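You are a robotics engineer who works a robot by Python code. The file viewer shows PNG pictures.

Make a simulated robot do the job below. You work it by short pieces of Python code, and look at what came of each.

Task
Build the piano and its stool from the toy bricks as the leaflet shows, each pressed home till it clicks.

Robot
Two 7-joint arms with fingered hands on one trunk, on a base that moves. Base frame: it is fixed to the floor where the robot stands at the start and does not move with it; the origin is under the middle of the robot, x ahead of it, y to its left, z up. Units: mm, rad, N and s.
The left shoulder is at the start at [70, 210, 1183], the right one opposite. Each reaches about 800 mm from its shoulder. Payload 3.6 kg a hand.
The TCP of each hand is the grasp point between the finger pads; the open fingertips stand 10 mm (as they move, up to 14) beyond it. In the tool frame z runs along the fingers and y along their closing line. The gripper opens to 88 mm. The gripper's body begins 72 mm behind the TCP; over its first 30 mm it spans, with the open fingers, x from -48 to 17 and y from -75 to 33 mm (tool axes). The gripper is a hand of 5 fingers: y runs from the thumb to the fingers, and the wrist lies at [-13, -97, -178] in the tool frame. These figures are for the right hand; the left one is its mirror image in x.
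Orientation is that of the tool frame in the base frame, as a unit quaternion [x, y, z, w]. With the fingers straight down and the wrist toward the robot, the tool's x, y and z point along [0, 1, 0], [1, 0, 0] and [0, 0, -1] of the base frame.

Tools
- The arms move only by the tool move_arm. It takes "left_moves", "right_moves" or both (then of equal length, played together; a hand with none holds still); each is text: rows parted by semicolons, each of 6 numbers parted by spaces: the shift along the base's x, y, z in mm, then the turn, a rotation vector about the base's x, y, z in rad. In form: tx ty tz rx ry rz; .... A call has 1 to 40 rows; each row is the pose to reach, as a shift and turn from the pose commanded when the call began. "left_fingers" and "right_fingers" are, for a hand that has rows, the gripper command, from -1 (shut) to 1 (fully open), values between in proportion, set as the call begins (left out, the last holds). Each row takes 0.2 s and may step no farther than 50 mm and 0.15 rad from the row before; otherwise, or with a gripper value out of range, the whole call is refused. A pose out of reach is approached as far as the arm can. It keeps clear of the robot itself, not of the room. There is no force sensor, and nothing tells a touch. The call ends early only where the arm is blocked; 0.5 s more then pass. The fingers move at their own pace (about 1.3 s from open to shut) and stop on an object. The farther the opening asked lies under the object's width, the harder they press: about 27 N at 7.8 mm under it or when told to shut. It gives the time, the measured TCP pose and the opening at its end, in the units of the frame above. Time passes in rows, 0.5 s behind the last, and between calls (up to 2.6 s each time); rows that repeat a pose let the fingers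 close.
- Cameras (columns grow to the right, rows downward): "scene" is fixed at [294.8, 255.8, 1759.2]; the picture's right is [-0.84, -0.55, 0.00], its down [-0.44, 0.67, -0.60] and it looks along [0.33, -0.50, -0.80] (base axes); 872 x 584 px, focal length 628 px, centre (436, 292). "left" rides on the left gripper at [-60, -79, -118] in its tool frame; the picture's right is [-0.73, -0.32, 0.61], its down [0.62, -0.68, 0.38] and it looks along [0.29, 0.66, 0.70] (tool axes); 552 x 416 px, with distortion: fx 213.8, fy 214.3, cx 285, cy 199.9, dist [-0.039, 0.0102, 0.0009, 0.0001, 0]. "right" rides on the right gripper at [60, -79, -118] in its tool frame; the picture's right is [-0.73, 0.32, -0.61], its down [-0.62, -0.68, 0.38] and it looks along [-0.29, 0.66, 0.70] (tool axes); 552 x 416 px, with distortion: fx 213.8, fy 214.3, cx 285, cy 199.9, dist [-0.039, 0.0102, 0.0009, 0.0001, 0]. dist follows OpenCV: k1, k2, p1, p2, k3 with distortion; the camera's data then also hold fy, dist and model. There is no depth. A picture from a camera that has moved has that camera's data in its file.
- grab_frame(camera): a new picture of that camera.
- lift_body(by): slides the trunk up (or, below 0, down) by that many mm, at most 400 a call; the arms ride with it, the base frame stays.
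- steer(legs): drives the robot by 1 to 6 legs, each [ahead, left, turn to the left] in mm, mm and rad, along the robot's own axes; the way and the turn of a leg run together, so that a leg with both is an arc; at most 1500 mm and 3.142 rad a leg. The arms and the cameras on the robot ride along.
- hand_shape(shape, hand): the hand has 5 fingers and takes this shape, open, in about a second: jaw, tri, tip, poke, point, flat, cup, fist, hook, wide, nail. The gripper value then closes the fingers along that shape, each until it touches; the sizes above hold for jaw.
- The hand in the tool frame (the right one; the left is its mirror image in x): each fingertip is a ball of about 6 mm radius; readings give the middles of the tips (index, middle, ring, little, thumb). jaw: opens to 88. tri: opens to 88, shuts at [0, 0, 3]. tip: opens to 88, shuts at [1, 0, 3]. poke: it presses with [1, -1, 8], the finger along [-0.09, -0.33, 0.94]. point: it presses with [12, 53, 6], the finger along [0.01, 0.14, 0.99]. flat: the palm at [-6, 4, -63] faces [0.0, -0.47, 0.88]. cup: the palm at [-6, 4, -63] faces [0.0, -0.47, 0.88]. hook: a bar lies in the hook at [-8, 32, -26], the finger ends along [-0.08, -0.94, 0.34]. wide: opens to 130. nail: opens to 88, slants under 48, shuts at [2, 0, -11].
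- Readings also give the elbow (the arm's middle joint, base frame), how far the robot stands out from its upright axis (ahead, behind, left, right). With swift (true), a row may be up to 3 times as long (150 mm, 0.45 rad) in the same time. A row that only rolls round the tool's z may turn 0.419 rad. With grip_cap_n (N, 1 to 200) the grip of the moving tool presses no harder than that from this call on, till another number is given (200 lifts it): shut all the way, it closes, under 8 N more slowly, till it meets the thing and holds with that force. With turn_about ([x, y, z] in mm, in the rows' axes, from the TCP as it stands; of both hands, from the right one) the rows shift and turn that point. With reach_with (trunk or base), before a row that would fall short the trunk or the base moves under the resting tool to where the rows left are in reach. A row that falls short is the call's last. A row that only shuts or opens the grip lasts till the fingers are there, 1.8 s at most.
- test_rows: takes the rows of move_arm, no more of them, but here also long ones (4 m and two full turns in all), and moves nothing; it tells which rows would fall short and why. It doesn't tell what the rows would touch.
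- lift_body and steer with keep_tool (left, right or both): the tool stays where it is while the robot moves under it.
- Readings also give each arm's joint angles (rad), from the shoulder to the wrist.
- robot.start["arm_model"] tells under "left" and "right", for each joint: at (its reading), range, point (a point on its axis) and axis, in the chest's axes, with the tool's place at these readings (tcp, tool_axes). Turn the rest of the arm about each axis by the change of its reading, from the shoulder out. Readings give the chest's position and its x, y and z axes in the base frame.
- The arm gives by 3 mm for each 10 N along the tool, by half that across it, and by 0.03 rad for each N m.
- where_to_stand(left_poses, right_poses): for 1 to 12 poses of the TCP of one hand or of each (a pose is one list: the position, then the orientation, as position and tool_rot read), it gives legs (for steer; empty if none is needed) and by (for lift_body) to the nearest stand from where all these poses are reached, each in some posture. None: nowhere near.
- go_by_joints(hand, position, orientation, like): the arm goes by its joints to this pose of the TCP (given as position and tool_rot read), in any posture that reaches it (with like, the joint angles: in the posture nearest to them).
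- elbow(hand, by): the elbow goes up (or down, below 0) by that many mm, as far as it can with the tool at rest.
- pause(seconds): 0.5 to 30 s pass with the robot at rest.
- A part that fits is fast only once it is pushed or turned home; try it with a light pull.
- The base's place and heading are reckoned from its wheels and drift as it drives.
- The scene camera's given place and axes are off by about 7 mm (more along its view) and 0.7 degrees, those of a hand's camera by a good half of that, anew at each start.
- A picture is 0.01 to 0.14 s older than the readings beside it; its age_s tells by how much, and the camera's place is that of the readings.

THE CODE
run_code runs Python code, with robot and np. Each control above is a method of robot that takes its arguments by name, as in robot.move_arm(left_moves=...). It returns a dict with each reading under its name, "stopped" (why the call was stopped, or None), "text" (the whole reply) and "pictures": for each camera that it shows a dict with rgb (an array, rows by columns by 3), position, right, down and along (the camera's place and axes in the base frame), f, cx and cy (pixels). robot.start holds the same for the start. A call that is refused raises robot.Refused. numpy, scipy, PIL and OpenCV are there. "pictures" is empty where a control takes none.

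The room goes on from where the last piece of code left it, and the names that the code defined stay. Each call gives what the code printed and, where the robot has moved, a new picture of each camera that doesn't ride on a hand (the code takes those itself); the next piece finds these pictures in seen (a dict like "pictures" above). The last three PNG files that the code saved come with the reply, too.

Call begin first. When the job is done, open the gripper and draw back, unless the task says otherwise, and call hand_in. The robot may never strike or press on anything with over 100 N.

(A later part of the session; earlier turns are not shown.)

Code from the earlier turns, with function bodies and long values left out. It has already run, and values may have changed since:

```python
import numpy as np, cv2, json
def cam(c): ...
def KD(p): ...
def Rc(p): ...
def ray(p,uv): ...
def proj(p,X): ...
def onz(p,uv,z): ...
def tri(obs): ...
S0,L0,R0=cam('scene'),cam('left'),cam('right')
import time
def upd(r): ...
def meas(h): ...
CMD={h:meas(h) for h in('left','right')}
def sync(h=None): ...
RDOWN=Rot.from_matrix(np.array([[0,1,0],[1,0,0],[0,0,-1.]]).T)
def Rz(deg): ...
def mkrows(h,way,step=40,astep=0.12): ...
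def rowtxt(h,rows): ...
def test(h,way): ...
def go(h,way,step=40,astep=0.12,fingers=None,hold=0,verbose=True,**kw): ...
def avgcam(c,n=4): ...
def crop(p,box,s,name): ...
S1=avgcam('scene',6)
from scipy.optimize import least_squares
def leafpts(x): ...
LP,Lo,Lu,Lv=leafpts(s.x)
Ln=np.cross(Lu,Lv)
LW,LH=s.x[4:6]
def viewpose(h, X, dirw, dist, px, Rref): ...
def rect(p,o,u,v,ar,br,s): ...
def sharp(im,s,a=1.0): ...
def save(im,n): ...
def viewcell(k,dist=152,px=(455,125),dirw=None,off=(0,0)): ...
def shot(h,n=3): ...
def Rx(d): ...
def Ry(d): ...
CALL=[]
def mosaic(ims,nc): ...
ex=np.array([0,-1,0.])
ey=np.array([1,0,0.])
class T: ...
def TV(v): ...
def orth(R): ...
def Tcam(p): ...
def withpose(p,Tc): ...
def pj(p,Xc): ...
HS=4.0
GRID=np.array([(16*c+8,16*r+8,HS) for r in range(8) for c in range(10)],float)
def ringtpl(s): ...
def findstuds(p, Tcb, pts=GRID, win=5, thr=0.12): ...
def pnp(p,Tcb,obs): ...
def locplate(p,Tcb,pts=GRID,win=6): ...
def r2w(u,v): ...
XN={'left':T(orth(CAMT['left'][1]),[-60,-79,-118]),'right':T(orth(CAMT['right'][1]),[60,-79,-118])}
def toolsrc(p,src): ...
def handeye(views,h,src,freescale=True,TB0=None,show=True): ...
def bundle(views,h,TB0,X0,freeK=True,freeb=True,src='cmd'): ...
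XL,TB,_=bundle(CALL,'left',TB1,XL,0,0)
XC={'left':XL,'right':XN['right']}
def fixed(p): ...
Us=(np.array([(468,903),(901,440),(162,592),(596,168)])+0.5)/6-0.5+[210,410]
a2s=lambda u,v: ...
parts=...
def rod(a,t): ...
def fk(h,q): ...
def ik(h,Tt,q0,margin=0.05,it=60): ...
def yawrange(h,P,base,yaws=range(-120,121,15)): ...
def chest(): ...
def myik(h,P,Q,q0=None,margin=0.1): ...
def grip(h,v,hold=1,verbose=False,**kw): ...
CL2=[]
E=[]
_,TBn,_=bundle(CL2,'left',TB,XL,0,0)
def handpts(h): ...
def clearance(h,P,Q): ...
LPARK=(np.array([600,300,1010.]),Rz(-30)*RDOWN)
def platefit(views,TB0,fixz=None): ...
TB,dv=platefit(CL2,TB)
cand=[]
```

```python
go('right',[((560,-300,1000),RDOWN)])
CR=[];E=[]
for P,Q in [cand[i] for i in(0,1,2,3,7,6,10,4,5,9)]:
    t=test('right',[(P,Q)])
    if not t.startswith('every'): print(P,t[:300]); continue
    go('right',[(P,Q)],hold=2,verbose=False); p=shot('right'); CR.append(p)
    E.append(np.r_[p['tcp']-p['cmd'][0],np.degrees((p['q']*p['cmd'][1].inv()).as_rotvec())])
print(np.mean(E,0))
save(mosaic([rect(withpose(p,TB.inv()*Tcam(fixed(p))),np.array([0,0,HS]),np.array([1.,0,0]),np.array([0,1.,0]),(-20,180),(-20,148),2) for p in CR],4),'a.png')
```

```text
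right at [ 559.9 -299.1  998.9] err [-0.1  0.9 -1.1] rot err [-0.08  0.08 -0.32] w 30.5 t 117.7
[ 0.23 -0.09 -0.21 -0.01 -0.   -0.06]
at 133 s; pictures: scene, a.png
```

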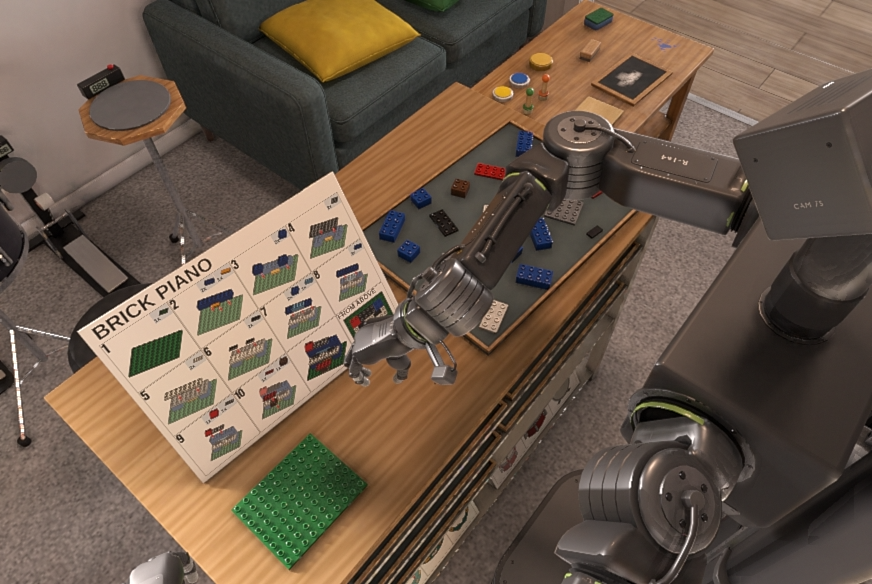

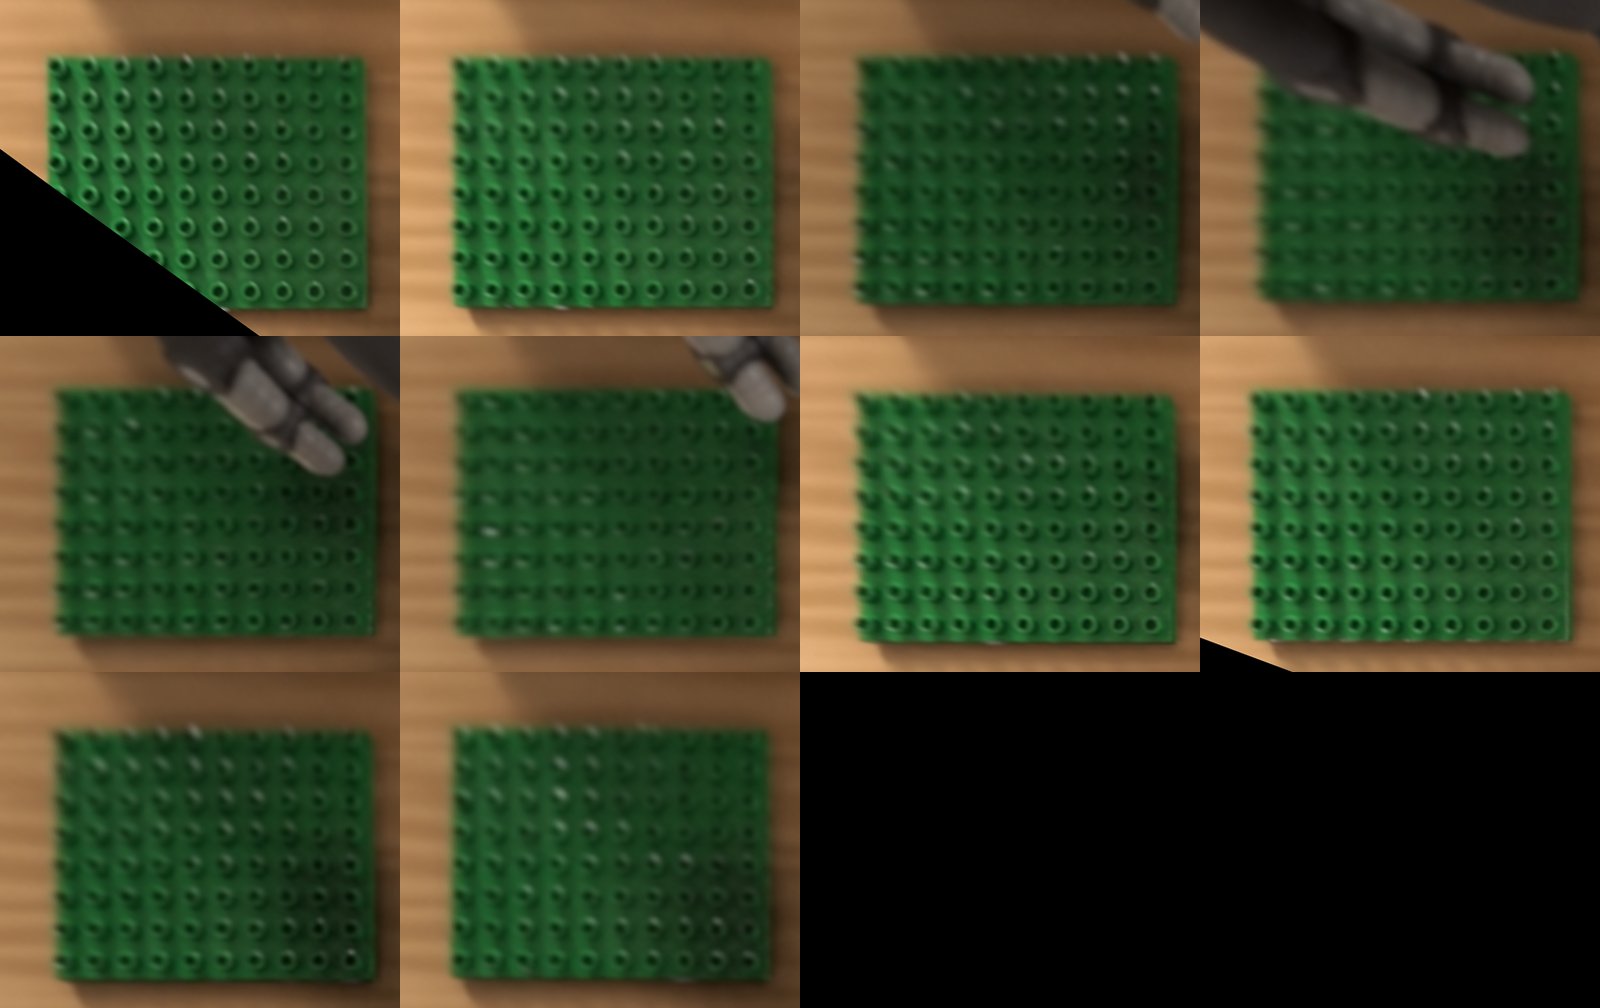

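```python
src=r'''
import numpy as np, cv2
GEO=dict(hs=4.0,ro=4.7,ri=3.0,gap=0.15,PL=6.4,sig=1.0,lip=3.4)
SS=3; _RAYS={}
def rays(p):
    key=(p['rgb'].shape,p['f'])
    if key not in _RAYS:
        H,W=p['rgb'].shape[:2]; K,D=KD(p)
        u,v=np.meshgrid((np.arange(W*SS)+.5)/SS-.5,(np.arange(H*SS)+.5)/SS-.5)
        rs=np.random.RandomState(0); u=u+rs.uniform(-.5,.5,u.shape)/SS; v=v+rs.uniform(-.5,.5,u.shape)/SS
        xd=(u-K[0,2])/K[0,0]; yd=(v-K[1,2])/K[1,1]; x,y=xd.copy(),yd.copy()
        for _ in range(12):
            r2=x*x+y*y; f=1+D[0]*r2+D[1]*r2*r2
            x,y=(xd-2*D[2]*x*y-D[3]*(r2+2*x*x))/f,(yd-D[2]*(r2+2*y*y)-2*D[3]*x*y)/f
        _RAYS[key]=np.stack([x,y,np.ones_like(x)],-1).astype(np.float32)
    return _RAYS[key]
# a shape: (nx,ny,plates high,kind); frame at the middle of its bottom face
def height(sh): return sh[2]*GEO['PL']
def corners(sh,top=0):
    a,b=sh[0]*8-GEO['gap'],sh[1]*8-GEO['gap']
    return np.array([(x,y,z) for z in(0,height(sh)+top) for x,y in((-a,-b),(a,-b),(a,b),(-a,b))],float)
def studs(sh):
    if sh[3]=='tile': return np.zeros((0,3))
    return np.array([(16*i+8-8*sh[0],16*j+8-8*sh[1],height(sh)+GEO['hs']) for i in range(sh[0]) for j in range(sh[1]) if sh[3]!='slope' or j==1],float)
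def hit(sh,o,d):
    # returns depth, label(0 none,1 top,2-5 sides,6 stud top,7 stud wall,8 inner wall,9 hole floor,10 slope,11 bottom), point, normal xy
    a,b,h=sh[0]*8-GEO['gap'],sh[1]*8-GEO['gap'],height(sh); N=len(d)
    pl=[((0,0,1),h,1),((1,0,0),a,2),((-1,0,0),a,3),((0,1,0),b,4),((0,-1,0),b,5),((0,0,-1),0,11)]
    if sh[3]=='slope': k=(h-GEO['lip'])/b; pl.append(((0,-k,1),h,10))
    tn=np.zeros(N,np.float32); tf=np.full(N,1e9,np.float32); lab=np.zeros(N,np.int8)
    for n,c,l in pl:
        n=np.array(n,np.float32); dn=d@n; dn[dn==0]=1e-9; t=np.float32(c-o@n)/dn
        e=(dn<0)&(t>tn); tn[e]=t[e]; lab[e]=l; tf=np.where(dn>0,np.minimum(tf,t),tf)
    m=tn>=tf; lab[m]=0; tn[lab==0]=1e9; nrm=np.zeros((N,2),np.float32)
    hs,ro,ri=GEO['hs'],GEO['ro'],GEO['ri']
    if sh[3]!='tile' and o[2]>h+hs:
        dz=np.minimum(d[:,2],-1e-6); t1=np.float32(h+hs-o[2])/dz; t0=np.float32(h-o[2])/dz; o2=o[:2].astype(np.float32)
        mid=o2+d[:,:2]*((t0+t1)/2)[:,None]
        i=np.clip(np.floor((mid[:,0]+8*sh[0])/16),0,sh[0]-1); j=np.clip(np.floor((mid[:,1]+8*sh[1])/16),1 if sh[3]=='slope' else 0,sh[1]-1)
        q=o2-np.stack([16*i+8-8*sh[0],16*j+8-8*sh[1]],-1).astype(np.float32); d2=d[:,:2]
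        A=(d2*d2).sum(1)+1e-12; B=(q*d2).sum(1); tc=-B/A; pc=q+d2*tc[:,None]; m2=(pc*pc).sum(1)
        r1=np.linalg.norm(q+d2*t1[:,None],axis=1)
        to=tc-np.sqrt(np.maximum(ro*ro-m2,0)/A); ti=tc+np.sqrt(np.maximum(ri*ri-m2,0)/A)
        e=(r1<=ro)&(r1>=ri); lab[e]=6; tn[e]=t1[e]
        e=(r1>ro)&(m2<ro*ro)&(to>t1)&(to<t0); lab[e]=7; tn[e]=to[e]; nrm[e]=(q[e]+d2[e]*to[e,None])/ro
        e=(r1<ri)&(ti<t0); lab[e]=8; tn[e]=ti[e]; nrm[e]=-(q[e]+d2[e]*ti[e,None])/ri
        e=(r1<ri)&(ti>=t0); lab[e]=9; tn[e]=t0[e]
    return tn,lab,nrm
def roi_of(p,Tc,items,pad=6):
    uv=np.vstack([pj(p,(Tc.inv()*Tp)(corners(sh,GEO['hs']))) for sh,Tp in items]); H,W=p['rgb'].shape[:2]
    return (int(max(0,uv[:,0].min()-pad)),int(max(0,uv[:,1].min()-pad)),int(min(W,uv[:,0].max()+pad+1)),int(min(H,uv[:,1].max()+pad+1)))
def down(x,shape,sig):
    x=cv2.resize(x.reshape(shape[0]*SS,shape[1]*SS).astype(np.float32),(shape[1],shape[0]),interpolation=cv2.INTER_AREA)
    return cv2.GaussianBlur(x,(0,0),sig,borderType=cv2.BORDER_REPLICATE)
def labels(p,Tc,items,roi):
    x0,y0,x1,y1=roi; dc=rays(p)[y0*SS:y1*SS,x0*SS:x1*SS].reshape(-1,3); N=len(dc)
    Z=np.full(N,1e9,np.float32); L=np.zeros(N,np.int16); NR=np.zeros((N,2),np.float32); idx=np.arange(N).reshape((y1-y0)*SS,-1)
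    for k,(sh,Tp) in enumerate(items):
        a0,b0,a1,b1=roi_of(p,Tc,[(sh,Tp)],4); a0,b0,a1,b1=max(a0,x0),max(b0,y0),min(a1,x1),min(b1,y1)
        if a1<=a0 or b1<=b0: continue
        s=idx[(b0-y0)*SS:(b1-y0)*SS,(a0-x0)*SS:(a1-x0)*SS].ravel()
        M=Tp.inv()*Tc; t,l,n=hit(sh,M.t,dc[s]@M.R.T.astype(np.float32))
        e=t<Z[s]; s=s[e]; Z[s]=t[e]; L[s]=l[e].astype(np.int16)+16*k; NR[s]=n[e]
    return Z,L,NR
def basis(p,Tc,items,roi,keys=None,ao=None,sig=None):
    x0,y0,x1,y1=roi; shp=(y1-y0,x1-x0); Z,L,NR=labels(p,Tc,items,roi); sig=sig or GEO['sig']
    if keys is None:
        c=np.bincount(L); keys=[l for l in range(len(c)) if c[l]>3*SS*SS or l==0]
    v,u=np.mgrid[0:shp[0],0:shp[1]].astype(np.float32); u=u/shp[1]*2-1; v=v/shp[0]*2-1; Bs=[]; cov=0
    for l in keys:
        m=L==l; b=down(m,shp,sig); Bs.append(b); k=l%16
        if l==0: Bs+=[b*u,b*v,b*u*u,b*u*v,b*v*v]+([b*a for a in ao] if ao else [])
        elif k in(7,8): Bs+=[down(m*NR[:,0],shp,sig),down(m*NR[:,1],shp,sig)]
        elif k in(1,6) and items[l//16][0][0]>=8: Bs+=[b*u,b*v,b*u*u,b*u*v,b*v*v]
        elif k in(1,2,3,4,5,10): Bs+=[b*u,b*v]
    return np.stack(Bs,-1).reshape(-1,len(Bs)),keys,L
def aomaps(p,Tc,items,roi,z):
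    x0,y0,x1,y1=roi; d=rays(p)[y0*SS+1:y1*SS:SS,x0*SS+1:x1*SS:SS]@Tc.R.T; X=Tc.t+d*((z-Tc.t[2])/np.minimum(d[...,2],-1e-3))[...,None]; out=[]
    for sh,Tp in items[:1]:
        Y=Tp.inv()(X); e=np.maximum(np.abs(Y[...,:2])-[8*sh[0],8*sh[1]],0); r=np.linalg.norm(e,axis=-1); n=e*np.sign(Y[...,:2])/(r[...,None]+1e-3)
        g=np.exp(-r/(3+height(sh)*0.5)); out+=[g,g*n[...,0],g*n[...,1],g*n[...,0]**2]
    return [a.astype(np.float32) for a in out]
def rfit(views,model,x0,steps,prior=None,iters=8,ntarget=1,pad=7,zbg=None,sigs=(2.0,1.3),show=None,verbose=False,floor=3.):
    """views: pictures (optional 'mask' of pixels to leave out); model(x,i)->(Tc,items). prior: (mean,sd)"""
    x=np.array(x0,float); steps=np.array(steps,float); n=len(x); sched=list(sigs)+[None]*iters
    for it,sg in enumerate(sched):
        H=np.zeros((n,n)); g=np.zeros(n); outs=[]; rms=[]
        for i,p in enumerate(views):
            Tc,items=model(x,i); roi=roi_of(p,Tc,items[:ntarget],pad+(3 if sg else 0)); a0,b0,a1,b1=roi; shp=(b1-b0,a1-a0)
            sig=np.hypot(GEO['sig'],sg) if sg else GEO['sig']
            I=p['rgb'].astype(np.float32)
            if sg: I=cv2.GaussianBlur(I,(0,0),sg)
            I=I[b0:b1,a0:a1].reshape(-1,3)
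            ao=aomaps(p,Tc,items,roi,zbg) if zbg is not None else None
            B,keys,L=basis(p,Tc,items,roi,None,ao,sig)
            tg=down((L>0)&(L<16*ntarget),shp,0.5)>0.3; r_=pad+(3 if sg else 0)-1
            w0=cv2.dilate(tg.astype(np.uint8),cv2.getStructuringElement(cv2.MORPH_ELLIPSE,(2*r_+1,2*r_+1)))>0
            if 'mask' in p: w0&=~p['mask'][b0:b1,a0:a1]
            w0=w0.ravel().astype(np.float32); w=w0.copy()
            for _ in range(4):
                Bw=(B*w[:,None]).astype(np.float64); G=np.linalg.inv(Bw.T@B+0.02*np.eye(B.shape[1])); C=G@(Bw.T@I); R=I-B@C
                e=np.linalg.norm(R,axis=1)/1.73; s=max(floor,1.48*np.median(e[w0>0])); w=w0/(1+(e/(2*s))**2)
            Bw=(B*w[:,None]).astype(np.float64); G=np.linalg.inv(Bw.T@B+0.02*np.eye(B.shape[1])); J=np.zeros((n,)+I.shape)
            for k in range(n):
                dx=np.zeros(n); dx[k]=steps[k]; m1=model(x+dx,i)
                if np.allclose(m1[0].t,Tc.t,atol=1e-9,rtol=0) and np.allclose(m1[0].R,Tc.R,atol=1e-9,rtol=0) and all(np.allclose(a[1].t,b[1].t,atol=1e-9,rtol=0) and np.allclose(a[1].R,b[1].R,atol=1e-9,rtol=0) for a,b in zip(m1[1],items)) and not getattr(model,'geo',False): continue
                B1=basis(p,*m1,roi,keys,ao,sig if sg else None)[0]; B2=basis(p,*model(x-dx,i),roi,keys,ao,sig if sg else None)[0]
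                j=(B1-B2)@C/(2*steps[k]); J[k]=j-B@(G@(Bw.T@j))
            Jw=J*w[None,:,None]; sc=1/(s*s*40)
            H+=sc*np.einsum('anc,bnc->ab',Jw,J); g+=sc*np.einsum('anc,nc->a',Jw,R); rms.append(round(float(np.sqrt(np.mean(e[w0>0]**2))),1))
            outs.append(np.hstack([I.reshape(*shp,3),((B@C)*(w0[:,None]*0.75+0.25)).reshape(*shp,3),(128+3*R*w0[:,None]).reshape(*shp,3)]))
        if prior is not None:
            W=1/np.array(prior[1],float)**2; H+=np.diag(W); g+=W*(np.array(prior[0])-x)
        dx=np.linalg.solve(H+1e-6*np.eye(n),g); dx*=min(1,8/max(1e-9,np.abs(dx/steps).max())); x=x+dx*(1.0 if sg else 1.2)
        if verbose: print(it,x,rms)
        if not sg and np.abs(dx/steps).max()<0.08: break
    model(x,0)
    return x,np.sqrt(np.diag(np.linalg.inv(H+1e-6*np.eye(n)))),rms,[np.clip(o,0,255).astype(np.uint8) for o in outs]
def wire(p,Tc,items,roi=None,s=5,gamma=0.75,col=(255,255,0),pad=18,nt=None):
    roi=roi or roi_of(p,Tc,items[:nt],pad); x0,y0,x1,y1=roi
    im=cv2.resize(p['rgb'][y0:y1,x0:x1],None,fx=s,fy=s,interpolation=cv2.INTER_CUBIC); im=(255*(im/255.)**gamma).astype(np.uint8)
    f=lambda X,M:np.round(((pj(p,M(X))-[x0,y0]+.5)*s-.5)*16).astype(np.int32)
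    for sh,Tp in items:
        M=Tc.inv()*Tp; C=corners(sh); o=M.inv().t; a,b=C[2,:2]
        vis={'b':o[2]<0,'t':o[2]>C[4,2],0:o[1]<-b,1:o[0]>a,2:o[1]>b,3:o[0]<-a}; E=[]
        for i in range(4):
            j=(i+1)%4
            if vis[i] or vis['b']: E.append((i,j))
            if vis[i] or vis['t']: E.append((i+4,j+4))
            if vis[i] or vis[(i-1)%4]: E.append((i,i+4))
        for i,j in E:
            for u in f(C[i]+(C[j]-C[i])*np.linspace(0,1,int(np.linalg.norm(C[j]-C[i])/2)+2)[:,None],M): cv2.circle(im,tuple(int(v) for v in u),12,col,-1,cv2.LINE_AA,4)
        if len(studs(sh)) and vis['t']:
            for u in f(studs(sh),M): cv2.circle(im,tuple(int(v) for v in u),20,(255,0,255),-1,cv2.LINE_AA,4)
    return im
'''
open('rf.py','w').write(src); exec(src)
BASE=(10,8,1,'brick')
def baseitem(): return (BASE,T(np.eye(3),[80,64,-GEO['PL']]))
def greymask(p,dil=3):
    I=cv2.GaussianBlur(p['rgb'].astype(np.float32),(0,0),1); sat=(I.max(2)-I.min(2))/(I.max(2)+5)
    m=(sat<0.22).astype(np.uint8); m=cv2.morphologyEx(m,cv2.MORPH_OPEN,np.ones((5,5),np.uint8))
    return cv2.dilate(m,cv2.getStructuringElement(cv2.MORPH_ELLIPSE,(2*dil+1,2*dil+1)))>0
vs=[dict(CALL[i],mask=greymask(CALL[i])) for i in(1,6,5,8)]
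gk=['hs','ro','ri','PL','sig']
def model(x,i):
    GEO.update(dict(zip(gk,x[:5]))); return T(t=[0,0,GEO['hs']-HS])*vs[i]['Tcb']*TV(x[5+6*i:11+6*i]*0),[baseitem()]
model.geo=True
t0=time.time()
x,sd,rms,outs=rfit(vs,model,[4,4.7,3,6.4,1.0],[.3,.2,.2,.4,.1],sigs=(),iters=6,verbose=True,zbg=-6.4)
print(x,sd,time.time()-t0); save(cv2.resize(mosaic(outs[:3],1),None,fx=1.7,fy=1.7),'a.png')
```

```text
Traceback (most recent call last):
  File "code29", line 151, in <module>
    x,sd,rms,outs=rfit(vs,model,[4,4.7,3,6.4,1.0],[.3,.2,.2,.4,.1],sigs=(),iters=6,verbose=True,zbg=-6.4)
                  ~~~~^^^^^^^^^^^^^^^^^^^^^^^^^^^^^^^^^^^^^^^^^^^^^^^^^^^^^^^^^^^^^^^^^^^^^^^^^^^^^^^^^^^
  File "code29", line 148, in model
    GEO.update(dict(zip(gk,x[:5]))); return T(t=[0,0,GEO['hs']-HS])*vs[i]['Tcb']*TV(x[5+6*i:11+6*i]*0),[baseitem()]
                                                                                 ~~^^^^^^^^^^^^^^^^^^^
  File "code15", line 12, in TV
    def TV(v): return T(Rot.from_rotvec(np.radians(v[3:6])),v[:3])
                        ~~~~~~~~~~~~~~~^^^^^^^^^^^^^^^^^^^^
ValueError: Expected `rot_vec` to have shape (3,) or (N, 3), got (0,)
at 133 s; pictures: none, as the robot has not moved
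```

```python
src=src.replace("dx=np.zeros(n); dx[k]=steps[k]; m1=model(x+dx,i)","if hasattr(model,'dep') and k not in model.dep(i): continue\n                dx=np.zeros(n); dx[k]=steps[k]; m1=model(x+dx,i)")
open('rf.py','w').write(src); exec(src)
Cc=T(t=[80,64,0])
def model(x,i):
    GEO.update(dict(zip(gk,x[:5]))); return T(t=[0,0,GEO['hs']-HS])*Cc*TV(x[5+6*i:11+6*i])*Cc.inv()*vs[i]['Tcb'],[baseitem()]
model.geo=True; model.dep=lambda i:list(range(5))+list(range(5+6*i,11+6*i))
t0=time.time()
x,sd,rms,outs=rfit(vs,model,[4,4.7,3,6.4,1.0]+[0]*24,[.3,.2,.2,.4,.1]+[.3,.3,.4,.3,.3,.2]*4,sigs=(),iters=6,zbg=-6.4)
print(x[:5],sd[:5],x[5:].reshape(-1,6),sd[5:11],rms,time.time()-t0); save(cv2.resize(mosaic(outs[:3],1),None,fx=1.5,fy=1.5),'a.png')
```

```text
[5.45 4.75 2.68 4.16 1.21] [0.12 0.03 0.03 0.85 0.02] [[ 0.06  0.08  0.18 -0.07 -0.29 -0.12]
 [ 0.03 -0.02  0.7   0.14 -0.42 -0.  ]
 [-0.24  0.36  0.65  0.16 -0.36 -0.01]
 [ 0.06  0.12  0.22 -0.05 -0.58 -0.15]] [0.04 0.04 0.1  0.08 0.09 0.03] [10.7, 8.7, 13.0, 7.7] 178.13066506385803
at 133 s; pictures: a.png
```

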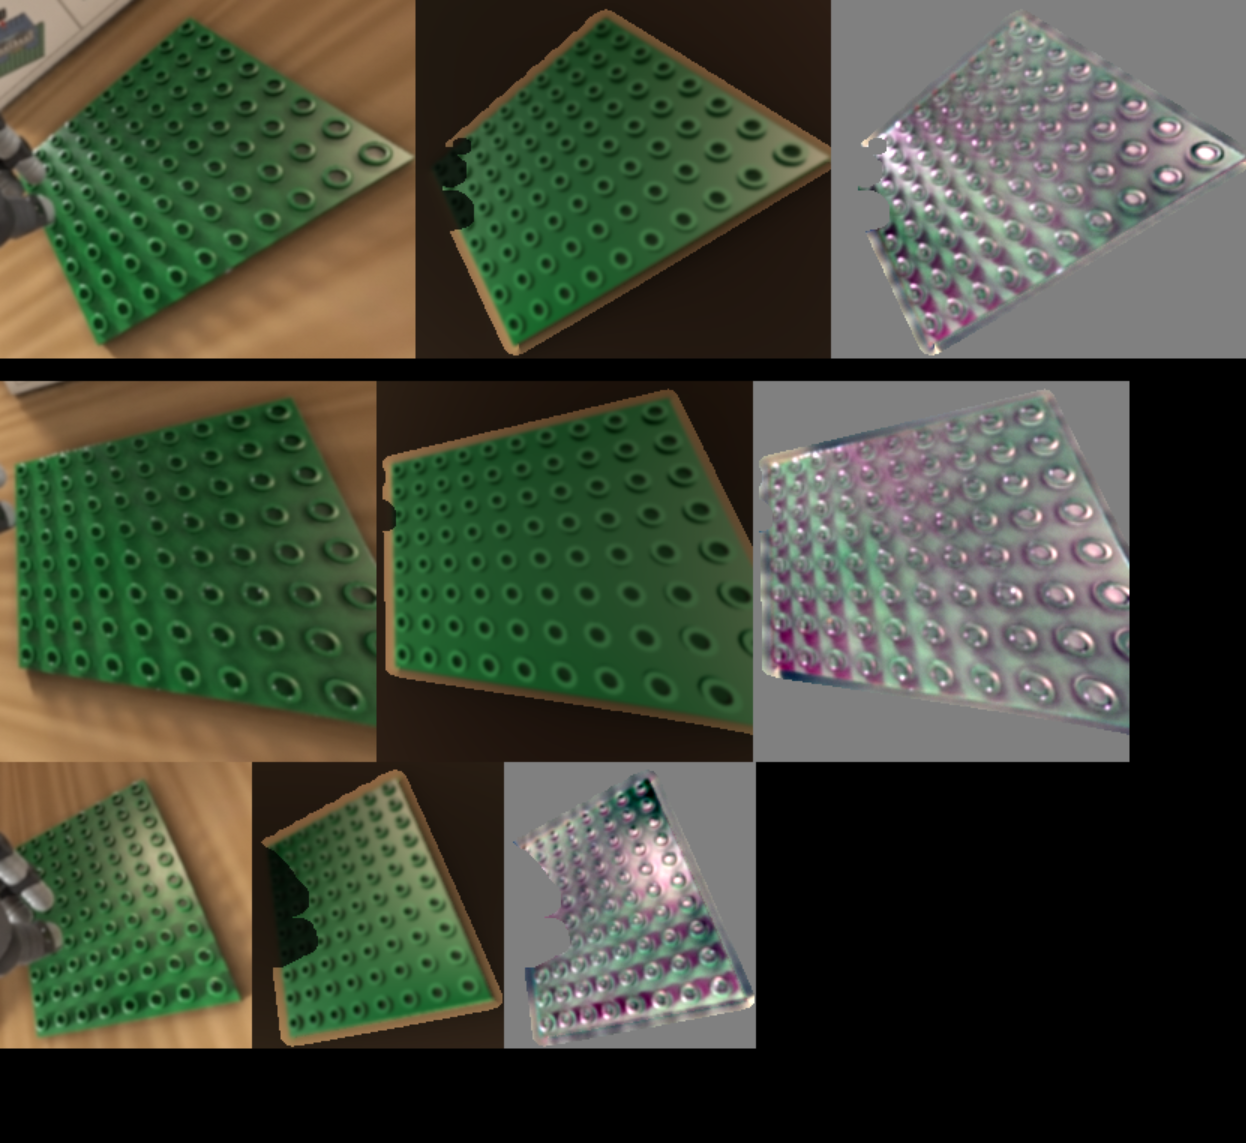

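```python
import os; print(os.cpu_count())
GEO.update(hs=4.8,ro=4.75,ri=2.8,PL=6.4,sig=1.15)
off=np.array([-0.9,0.1,0.75]); CMD['left']=(CMD['left'][0]+off,CMD['left'][1])
TB=T(TB.R,TB.t+off+[0,0,HS-GEO['hs']]); HS=GEO['hs']; GRID[:,2]=HS; print(TB)
for p in CR:
    Tcb,obs,e=locplate(p,T(t=[-4,0,0])*TB.inv()*Tcam(fixed(p)),win=6); p['Tcb']=Tcb;p['obs']=obs
    print(len(obs),round(e,2),toolsrc(p,'cmd').inv()*TB*Tcb)
def f(v):
    r=[]
    for i,p in enumerate(CR):
        d=v[6+6*i:12+6*i]; Tc=TB.inv()*toolsrc(p,'cmd')*TV(d)*XN['right']*TV(v[:6])
        r+=[((pj(p,Tc.inv()(np.array([o[0] for o in p['obs']])))-np.array([o[1] for o in p['obs']]))/0.3).ravel(),d[:3]/0.4,d[3:]/0.1]
    return np.concatenate(r)
s=least_squares(f,np.zeros(6+6*len(CR)),loss='soft_l1'); XR=XN['right']*TV(s.x[:6]); print(s.x[:6],XR.t); print(s.x[6:].reshape(-1,6)); print(np.sqrt(np.diag(np.linalg.inv(s.jac.T@s.jac)))[:6])
XC['right']=XR
```

```text
2
T(t=[586.52 208.66 827.6 ], ypr=[-96.63   0.     0.  ])
58 0.07 T(t=[  61.45  -73.22 -118.89], ypr=[155.77  37.55  28.43])
63 0.09 T(t=[  60.92  -74.26 -118.95], ypr=[155.84  37.63  28.68])
56 0.12 T(t=[  59.93  -75.25 -119.3 ], ypr=[155.65  37.77  28.68])
19 0.12 T(t=[  58.62  -73.68 -120.01], ypr=[155.5   37.2   28.36])
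54 0.14 T(t=[  60.3   -76.2  -118.58], ypr=[155.92  37.5   28.92])
46 0.17 T(t=[  59.99  -74.73 -120.14], ypr=[155.65  37.31  28.54])
63 0.1 T(t=[  60.61  -73.54 -119.13], ypr=[155.6   37.32  28.42])
65 0.09 T(t=[  61.09  -73.6  -119.31], ypr=[155.64  37.36  28.26])
61 0.13 T(t=[  61.27  -73.27 -119.42], ypr=[155.65  37.63  28.26])
52 0.15 T(t=[  59.21  -72.57 -119.67], ypr=[155.38  37.36  28.33])
[ 1.71 -4.2   2.16 -0.28 -0.05 -0.17] [  60.76  -74.17 -119.15]
[[ 0.43  0.56  0.23  0.01 -0.04  0.12]
 [ 0.01  0.29 -0.1  -0.09  0.    0.03]
 [-0.99 -0.21 -0.45 -0.14 -0.06 -0.13]
 [-0.71 -0.21  0.13  0.04 -0.03  0.03]
 [ 0.17 -1.29 -0.06 -0.12  0.07 -0.01]
 [ 0.07 -0.58 -0.3   0.01  0.09 -0.05]
 [ 0.41  0.19  0.21  0.09  0.09 -0.05]
 [ 0.44 -0.21  0.17  0.18  0.05  0.07]
 [-0.15  0.27  0.08  0.03 -0.09  0.07]
 [-0.31  0.48 -0.05 -0.02 -0.06 -0.1 ]]
[0.3  0.32 0.24 0.06 0.06 0.05]
at 133 s; pictures: none, as the robot has not moved
```

```python
go('right',[((560,-300,980),RDOWN)],verbose=False)
SV=[]
for P,y in [((600,-380,910),0),((700,-440,910),0),((830,-450,910),5),((800,-560,910),0),((790,-690,910),-10),((740,-790,910),-20),((660,-770,910),-20),((600,-700,910),-10),((560,-640,910),-10),((620,-520,910),0),((710,-590,910),0)]:
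    Q=Rz(y)*RDOWN; t=test('right',[(P,Q)])
    if not t.startswith('every') or clearance('right',P,Q)[0]<30: print(P,clearance('right',P,Q),t[:200]); continue
    go('right',[(P,Q)],hold=2,verbose=False); SV.append(shot('right'))
save(mosaic([p['rgb'][:,:400] for p in SV],4),'a.png')
```

```text
at 150 s; pictures: scene, a.png
```

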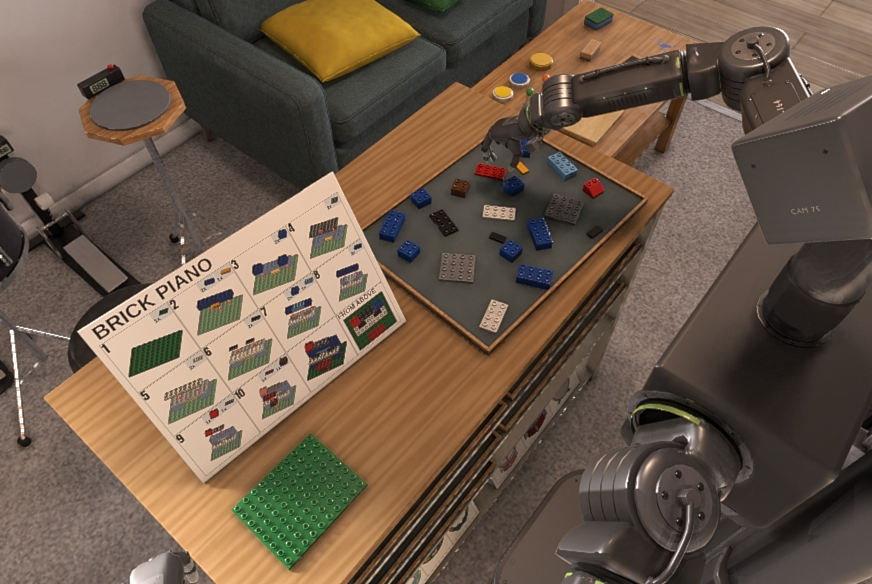

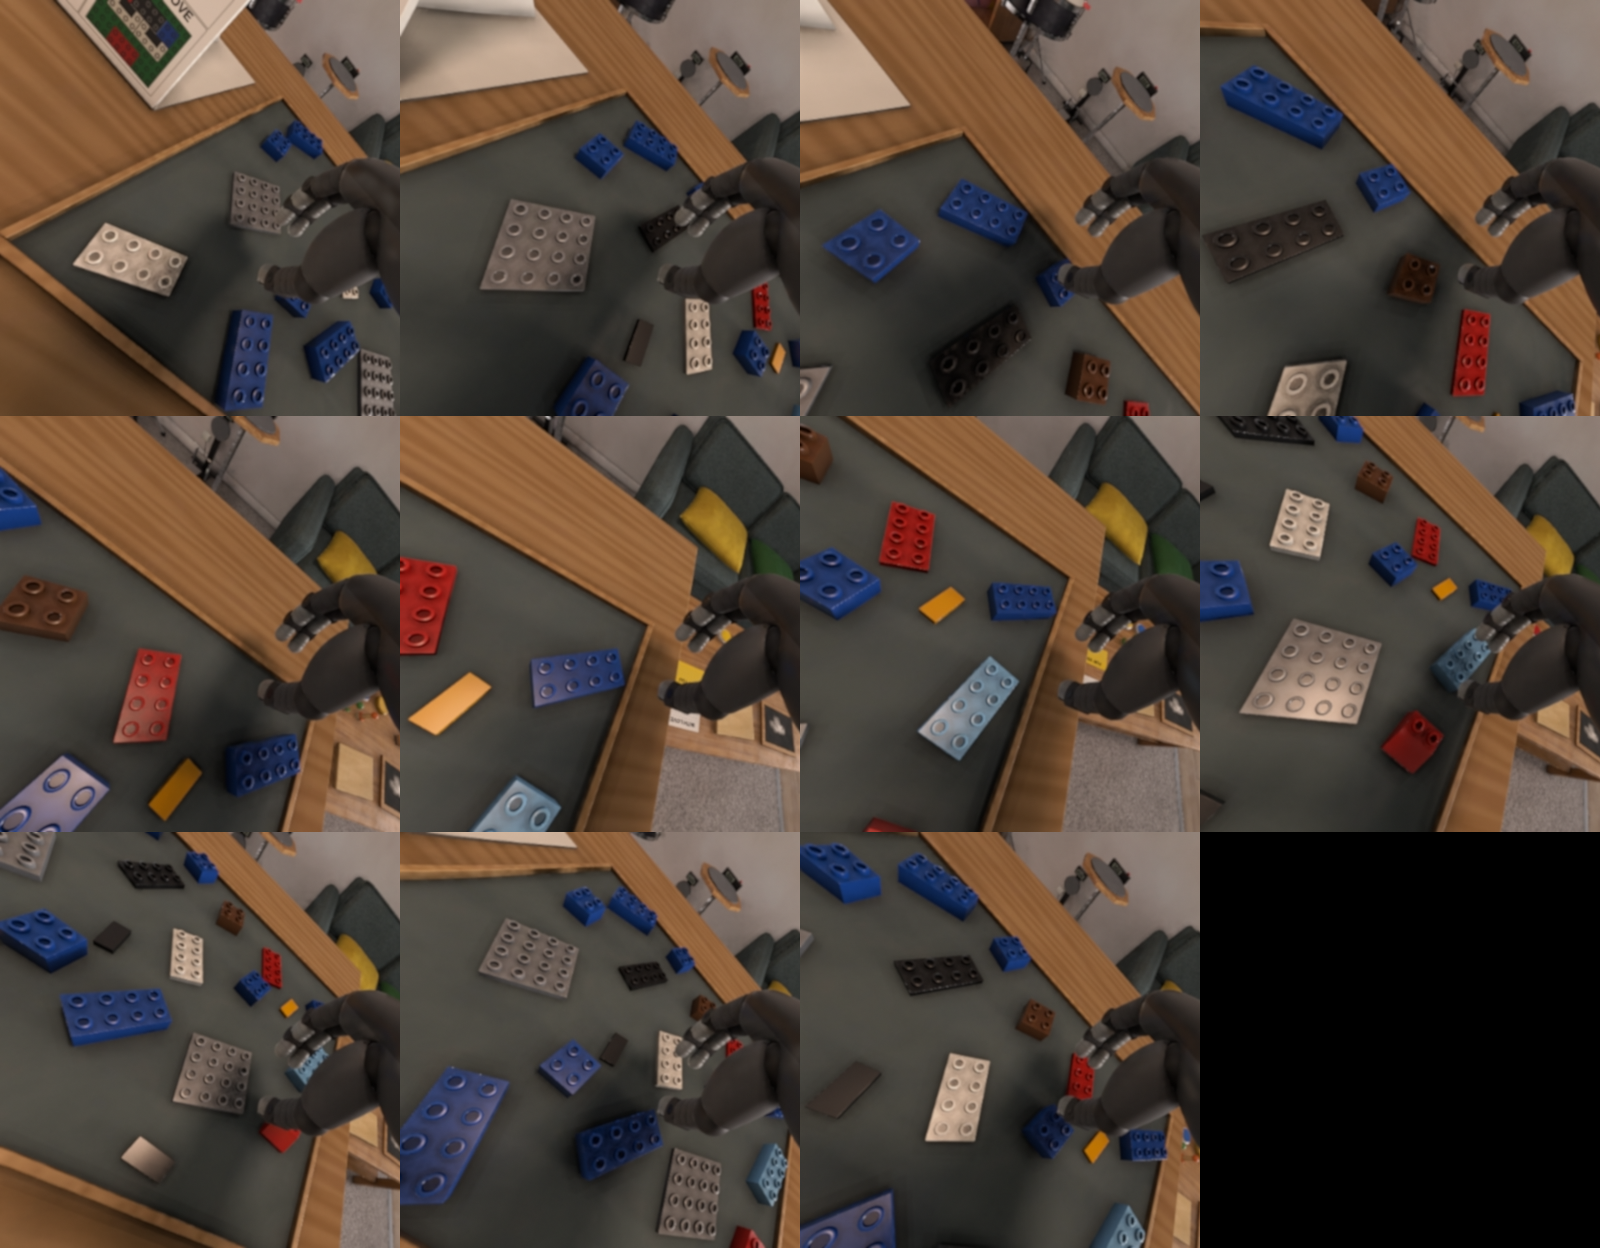

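```python
def handmask(ps,dil=3):
    m=np.mean([greymask(p,0) for p in ps],0)>0.93
    n,lab,st,_=cv2.connectedComponentsWithStats(m.astype(np.uint8)); m=(lab==1+st[1:,4].argmax()).astype(np.uint8)
    m=cv2.morphologyEx(m,cv2.MORPH_CLOSE,np.ones((5,5),np.uint8))
    return cv2.dilate(m,cv2.getStructuringElement(cv2.MORPH_ELLIPSE,(2*dil+1,2*dil+1)))>0
HM={('right',31):handmask(SV+CR),('left',31):handmask(CL2)}
a=SV[5]['rgb'].copy(); a[HM['right',31]]//=3; b=CL2[1]['rgb'].copy(); b[HM['left',31]]//=3; save(np.hstack([a,b]),'b.png')
s=least_squares(lambda v:np.r_[((pj(S1,(Tcam(S1)*TV(v)).inv()(TB(GRID[[0,9,70,79]])))-Us)/0.3).ravel(),v[:3]/5,v[3:]/0.5],np.zeros(6))
TS=Tcam(S1)*TV(s.x); SC=withpose(S1,TS)
acc=0;ws=0
for p in SV:
    q=fixed(p); im=rect(q,np.array([0,0,838.]),ex,ey,(240,820),(440,900),2.5).astype(float)
    m=rect(dict(q,rgb=(~HM['right',31]).astype(np.float32)),np.array([0,0,838.]),ex,ey,(240,820),(440,900),2.5)>0.99
    A,B=np.meshgrid(np.arange(240,820,.4),np.arange(900,440,-.4)); d2=(B-q['position'][0])**2+(-A-q['position'][1])**2
    w=m*np.exp(-d2/1500.)+1e-300; acc=acc+im*w[...,None]; ws=ws+w
im=(255*(acc/ws[...,None]/255)**0.7).astype(np.uint8)
for y in range(250,820,50): cv2.putText(im,str(-y),(int((y-240)*2.5)-20,14),0,.45,(255,255,0),1); cv2.line(im,(int((y-240)*2.5),16),(int((y-240)*2.5),30),(255,255,0))
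for x in range(450,900,50): cv2.putText(im,str(x),(12,int((900-x)*2.5)+4),0,.45,(255,255,0),1); cv2.line(im,(0,int((900-x)*2.5)),(10,int((900-x)*2.5)),(255,255,0))
save(im,'a.png')
```

```text
at 150 s; pictures: b.png, a.png
```

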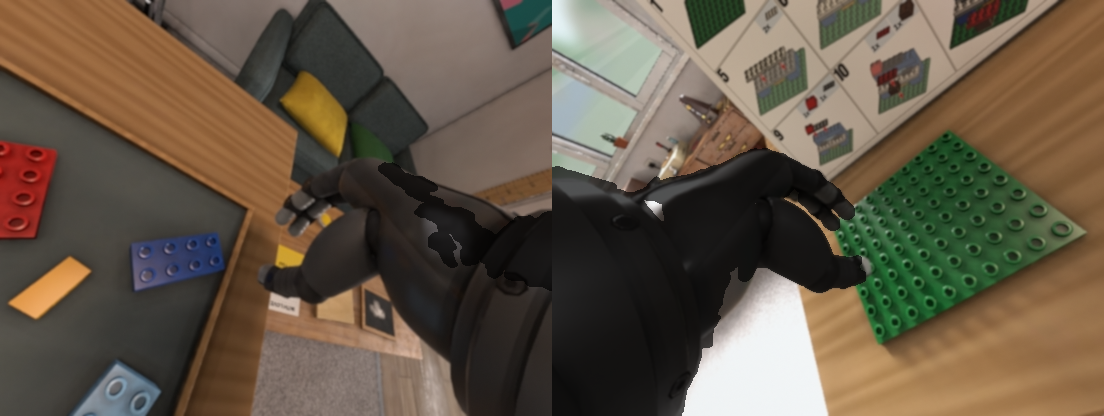

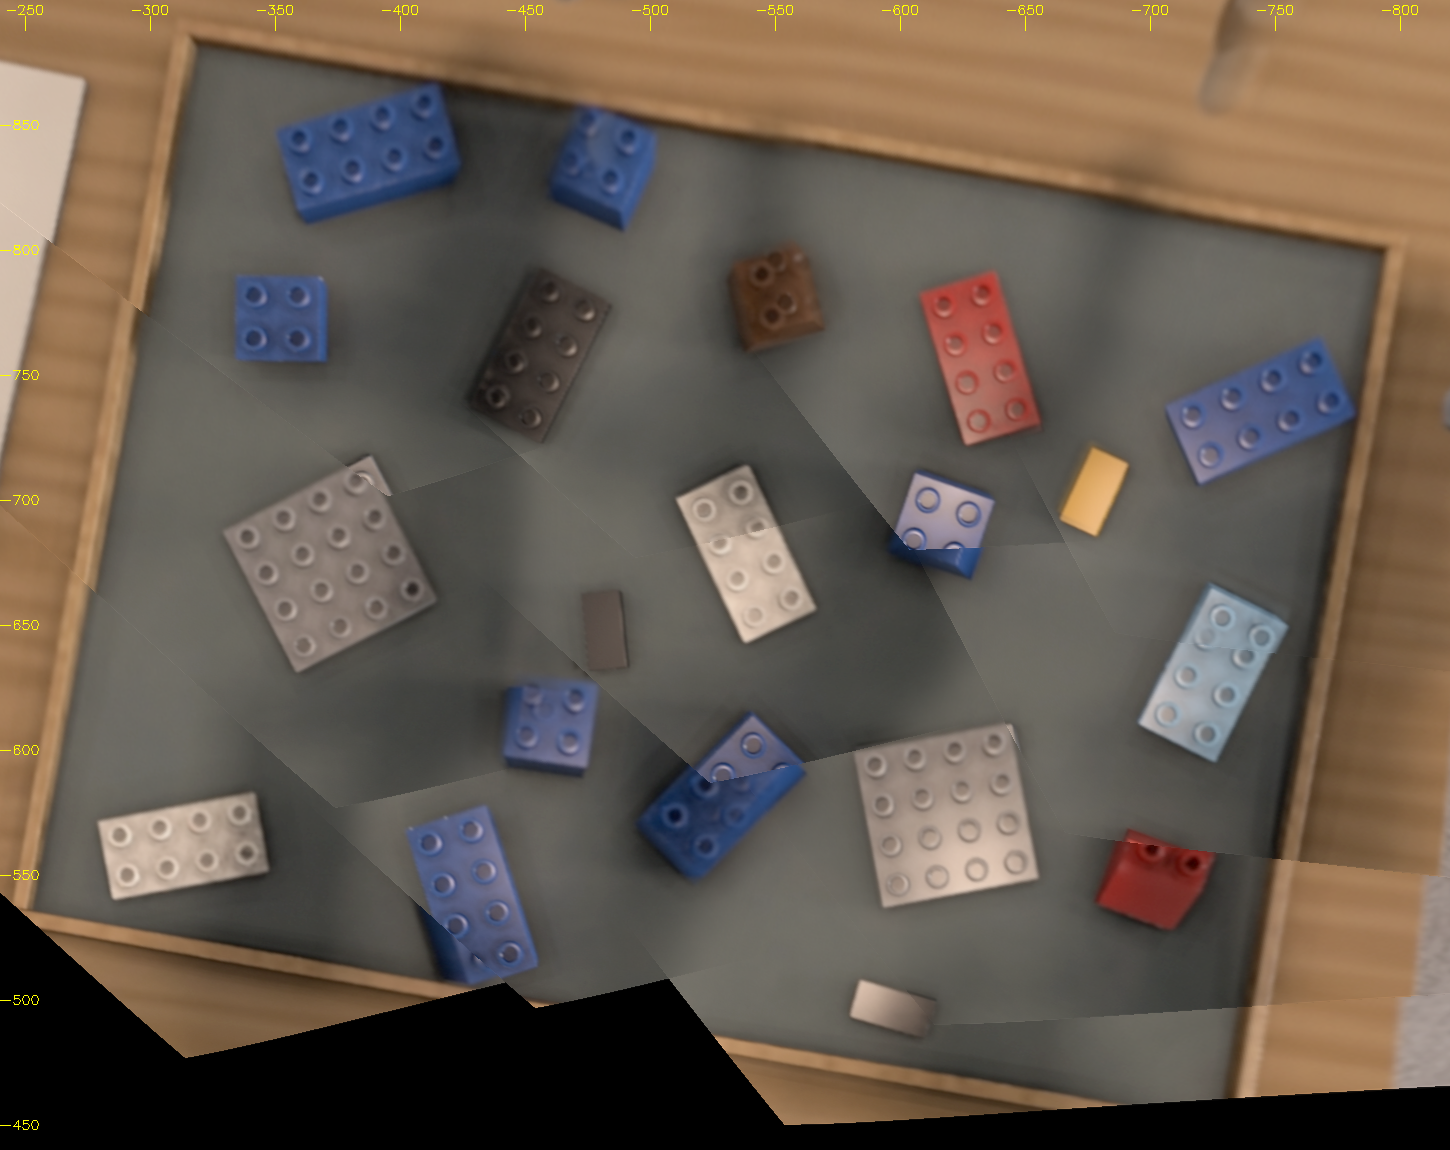

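```python
def capmask(p,Tct,caps,extra=2.5):
    m=np.zeros(p['rgb'].shape[:2],np.uint8); K,D=KD(p); M=Tct.inv()
    for a,ra,b,rb in caps:
        for s in np.linspace(0,1,14):
            c=M(np.array(a)*(1-s)+np.array(b)*s); r=ra*(1-s)+rb*s
            if c[2]<15: continue
            n=c/np.linalg.norm(c); u=np.cross(n,[0,1,0]); u/=np.linalg.norm(u); v=np.cross(n,u); th=np.linspace(0,6.283,16)[:,None]
            cv2.fillConvexPoly(m,np.round(pj(p,c+r*(u*np.cos(th)+v*np.sin(th)))).astype(np.int32),1)
    k=int(2*extra+1); return cv2.dilate(m,cv2.getStructuringElement(cv2.MORPH_ELLIPSE,(k,k)))>0
def handcaps(h,w):
    sx=1 if h=='right' else -1; y=w/2+6.3; C=[]
    t=np.array([0,-y,2.3]); ip=np.array([-1*sx,-y-3,-20]); mc=np.array([-3*sx,-0.45*y-17,-50]); C+=[(t,6.5,ip,8),(ip,8,mc,15),(mc,15,(-5*sx,-22,-75),19)]
    for x in(7.5*sx,-7*sx):
        t=np.array([x,y,3]); d=np.array([x,y+7,-12]); e=np.array([x*1.2,0.6*y+24,-32]); C+=[(t,6.3,d,6.8),(d,6.8,e,8.5),(e,8.5,(x*1.4,28,-66),12)]
    C+=[((-21*sx,-6,-46),7,(-21*sx,20,-36),8),((-21*sx,20,-36),8,(-21*sx,28,-66),10),((-10*sx,5,-80),28,(-12*sx,-35,-115),30),((-12*sx,-35,-115),30,(-13*sx,-75,-155),38)]
    return C
def ownmask(p,w=None): 
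    return capmask(p,XC[p['name']],handcaps(p['name'],p['w'] if w is None else w))
def ov(p,m):
    a=p['rgb'].copy(); e=cv2.morphologyEx(m.astype(np.uint8),cv2.MORPH_GRADIENT,np.ones((2,2),np.uint8))>0; a[e]=(255,255,0); return a
save(cv2.resize(np.hstack([ov(CR[1],ownmask(CR[1]))[120:350,200:480],ov(CL2[1],ownmask(CL2[1]))[120:350,100:380]]),None,fx=2.5,fy=2.5,interpolation=cv2.INTER_CUBIC),'b.png')
B24,B22,P24,P44,TL,SLP=(4,2,3,'brick'),(2,2,3,'brick'),(4,2,1,'brick'),(4,4,1,'brick'),(2,1,1,'tile'),(2,2,3,'slope')
SH=dict(b24a=B24,b24b=B24,b24c=B24,b24d=B24,b22a=B22,b22b=B22,b22c=B22,b22d=B22,grey1=P44,grey2=P44,white1=P24,white2=P24,blk=P24,red=P24,brown=B22,lblue=B24,slope=SLP,orange=TL,t1=TL,t2=TL)
Y0=dict(b24a=18,b24b=-40,b24c=-74,b24d=-66,b22a=0,b22b=-6,b22c=-24,b22d=-19,grey1=27,grey2=11,white1=-80,white2=25,blk=-26,red=17,brown=16,lblue=-29,slope=-107,orange=-23,t1=5,t2=-105)
POSE={k:T(Rz(Y0[k]),np.r_[onz(SC,a2s(u,v),824+z)[:2],824]) for k,(u,v,z) in parts.items()}
for p in SV: p['mask']=ownmask(p); p['Tc']=Tcam(fixed(p))
def goodviews(k,views,n=3):
    sc=[]
    for p in views:
        Xc=(p['Tc'].inv()*POSE[k])(corners(SH[k])); uv=pj(p,Xc)
        if Xc[:,2].min()<20 or uv.min()<3 or uv[:,0].max()>548 or uv[:,1].max()>412: continue
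        m=np.zeros((416,552),np.uint8); cv2.fillConvexPoly(m,cv2.convexHull(uv.astype(np.int32)),1)
        if (m&p['mask']).sum()>0.15*m.sum(): continue
        sc.append((m.sum(),p))
    return [p for _,p in sorted(sc,key=lambda a:-a[0])[:n]]
def fitflat(k,views,freez=False,sigs=(3,2),iters=5,others=(),zsd=3):
    P0=POSE[k]; y0=P0.q.as_euler('ZYX',degrees=True)[0]
    un=lambda x:T(Rz(y0+x[2]),P0.t+[x[0],x[1],x[3] if freez else 0])
    model=lambda x,i:(views[i]['Tc'],[(SH[k],un(x))]+[(SH[o],POSE[o]) for o in others])
    n=4 if freez else 3
    x,sd,rms,outs=rfit(views,model,np.zeros(n),[.4,.4,.8,.4][:n],prior=(np.zeros(n),[10,10,20,zsd][:n]),sigs=sigs,iters=iters,zbg=P0.t[2])
    POSE[k]=un(x); print(k,POSE[k],'d',x,'sd',sd,'rms',rms); return outs
t0=time.time(); ims=[]
for k in('white2','orange','lblue','red'):
    vs=goodviews(k,SV,4); fitflat(k,vs,True); ims+=[cv2.resize(wire(p,p['Tc'],[(SH[k],POSE[k])],s=4,pad=8),(300,300)) for p in (vs+vs)[:4]]
print(time.time()-t0); save(mosaic(ims,4),'a.png')
```

```text
code34:9: RuntimeWarning: invalid value encountered in cast
  cv2.fillConvexPoly(m,np.round(pj(p,c+r*(u*np.cos(th)+v*np.sin(th)))).astype(np.int32),1)
Traceback (most recent call last):
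  File "code34", line 46, in <module>
    vs=goodviews(k,SV,4); fitflat(k,vs,True); ims+=[cv2.resize(wire(p,p['Tc'],[(SH[k],POSE[k])],s=4,pad=8),(300,300)) for p in (vs+vs)[:4]]
                          ~~~~~~~^^^^^^^^^^^
  File "code34", line 42, in fitflat
    x,sd,rms,outs=rfit(views,model,np.zeros(n),[.4,.4,.8,.4][:n],prior=(np.zeros(n),[10,10,20,zsd][:n]),sigs=sigs,iters=iters,zbg=P0.t[2])
                  ~~~~^^^^^^^^^^^^^^^^^^^^^^^^^^^^^^^^^^^^^^^^^^^^^^^^^^^^^^^^^^^^^^^^^^^^^^^^^^^^^^^^^^^^^^^^^^^^^^^^^^^^^^^^^^^^^^^^^^^^
  File "code34", line 40, in <lambda>
    model=lambda x,i:(views[i]['Tc'],[(SH[k],un(x))]+[(SH[o],POSE[o]) for o in others])
                      ~~~~~^^^
IndexError: list index out of range
at 150 s; pictures: b.png
```

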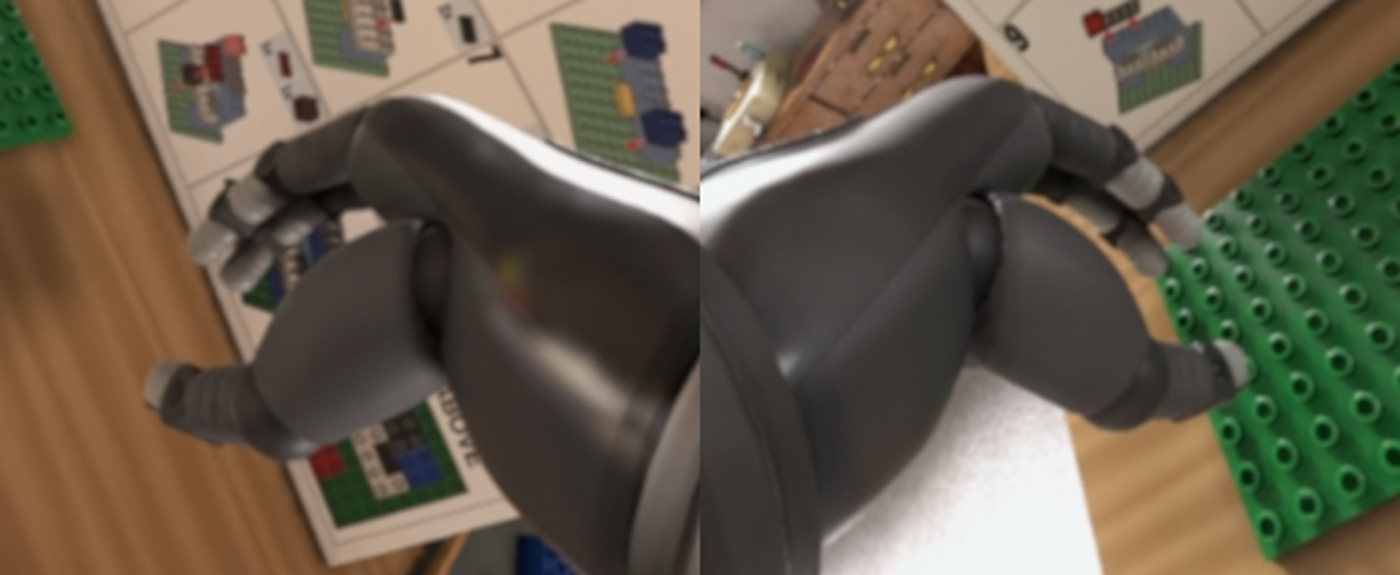

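```python
PALM={'right':[(340,165),(360,155),(400,170),(480,208),(552,205),(552,416),(420,416),(413,345),(383,305),(376,270),(370,208),(343,200)],
      'left':[(242,160),(215,147),(100,188),(0,180),(0,416),(152,416),(152,340),(192,300),(214,250),(214,200),(242,190)]}
def handcaps(h,w):
    sx=1 if h=='right' else -1; y=w/2+6.3; C=[]
    t=np.array([0,-y,2.3]); ip=np.array([-1*sx,-y-5,-20]); mc=np.array([0*sx,-0.45*y-20,-45]); C+=[(t,6.5,ip,7.5),(ip,7.5,mc,12),(mc,12,(0*sx,-30,-55),13)]
    for x in(7.5*sx,-7*sx):
        t=np.array([x,y,3]); d=np.array([x,y+7,-10]); e=np.array([x*1.2,0.6*y+22,-28]); C+=[(t,6.3,d,6.8),(d,6.8,e,8),(e,8,(x*1.4,30,-60),10)]
    return C
def ownmask(p,w=None):
    m=capmask(p,XC[p['name']],handcaps(p['name'],p['w'] if w is None else w)).astype(np.uint8)
    cv2.fillPoly(m,[np.array(PALM[p['name']],np.int32)],1); return m>0
save(cv2.resize(np.hstack([ov(CR[1],ownmask(CR[1]))[120:350,200:480],ov(CL2[1],ownmask(CL2[1]))[120:350,100:380]]),None,fx=2.5,fy=2.5,interpolation=cv2.INTER_CUBIC),'b.png')
for p in SV: p['mask']=ownmask(p)
t0=time.time(); ims=[]
for k in('white2','orange','lblue','red'):
    vs=goodviews(k,SV,4); fitflat(k,vs,True); ims+=[cv2.resize(wire(p,p['Tc'],[(SH[k],POSE[k])],s=4,pad=8),(300,300)) for p in (vs+vs)[:4]]
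print(time.time()-t0); save(mosaic(ims,4),'a.png')
```

```text
code34:36: RuntimeWarning: overflow encountered in scalar negative
  return [p for _,p in sorted(sc,key=lambda a:-a[0])[:n]]
white2 T(t=[ 681.01 -539.92  824.75], ypr=[25.72  0.    0.  ]) d [-4.56  3.37  0.72  0.75] sd [0.1  0.1  0.15 0.14] rms [20.5, 24.9, 13.5, 20.5]
orange T(t=[ 712.   -681.39  826.31], ypr=[-24.83   0.     0.  ]) d [-0.81  3.16 -1.83  2.31] sd [0.12 0.13 0.52 0.29] rms [21.4, 11.3, 15.4, 13.7]
lblue T(t=[ 635.34 -726.06  828.04], ypr=[-26.51   0.     0.  ]) d [-4.49  4.1   2.49  4.04] sd [0.1  0.11 0.16 0.13] rms [15.4, 12.2]
red T(t=[ 761.83 -637.57  822.27], ypr=[17.42  0.    0.  ]) d [-2.06  2.32  0.42 -1.73] sd [0.17 0.13 0.26 0.28] rms [14.1, 13.9, 11.7, 10.4]
25.68906855583191
at 150 s; pictures: b.png, a.png
```

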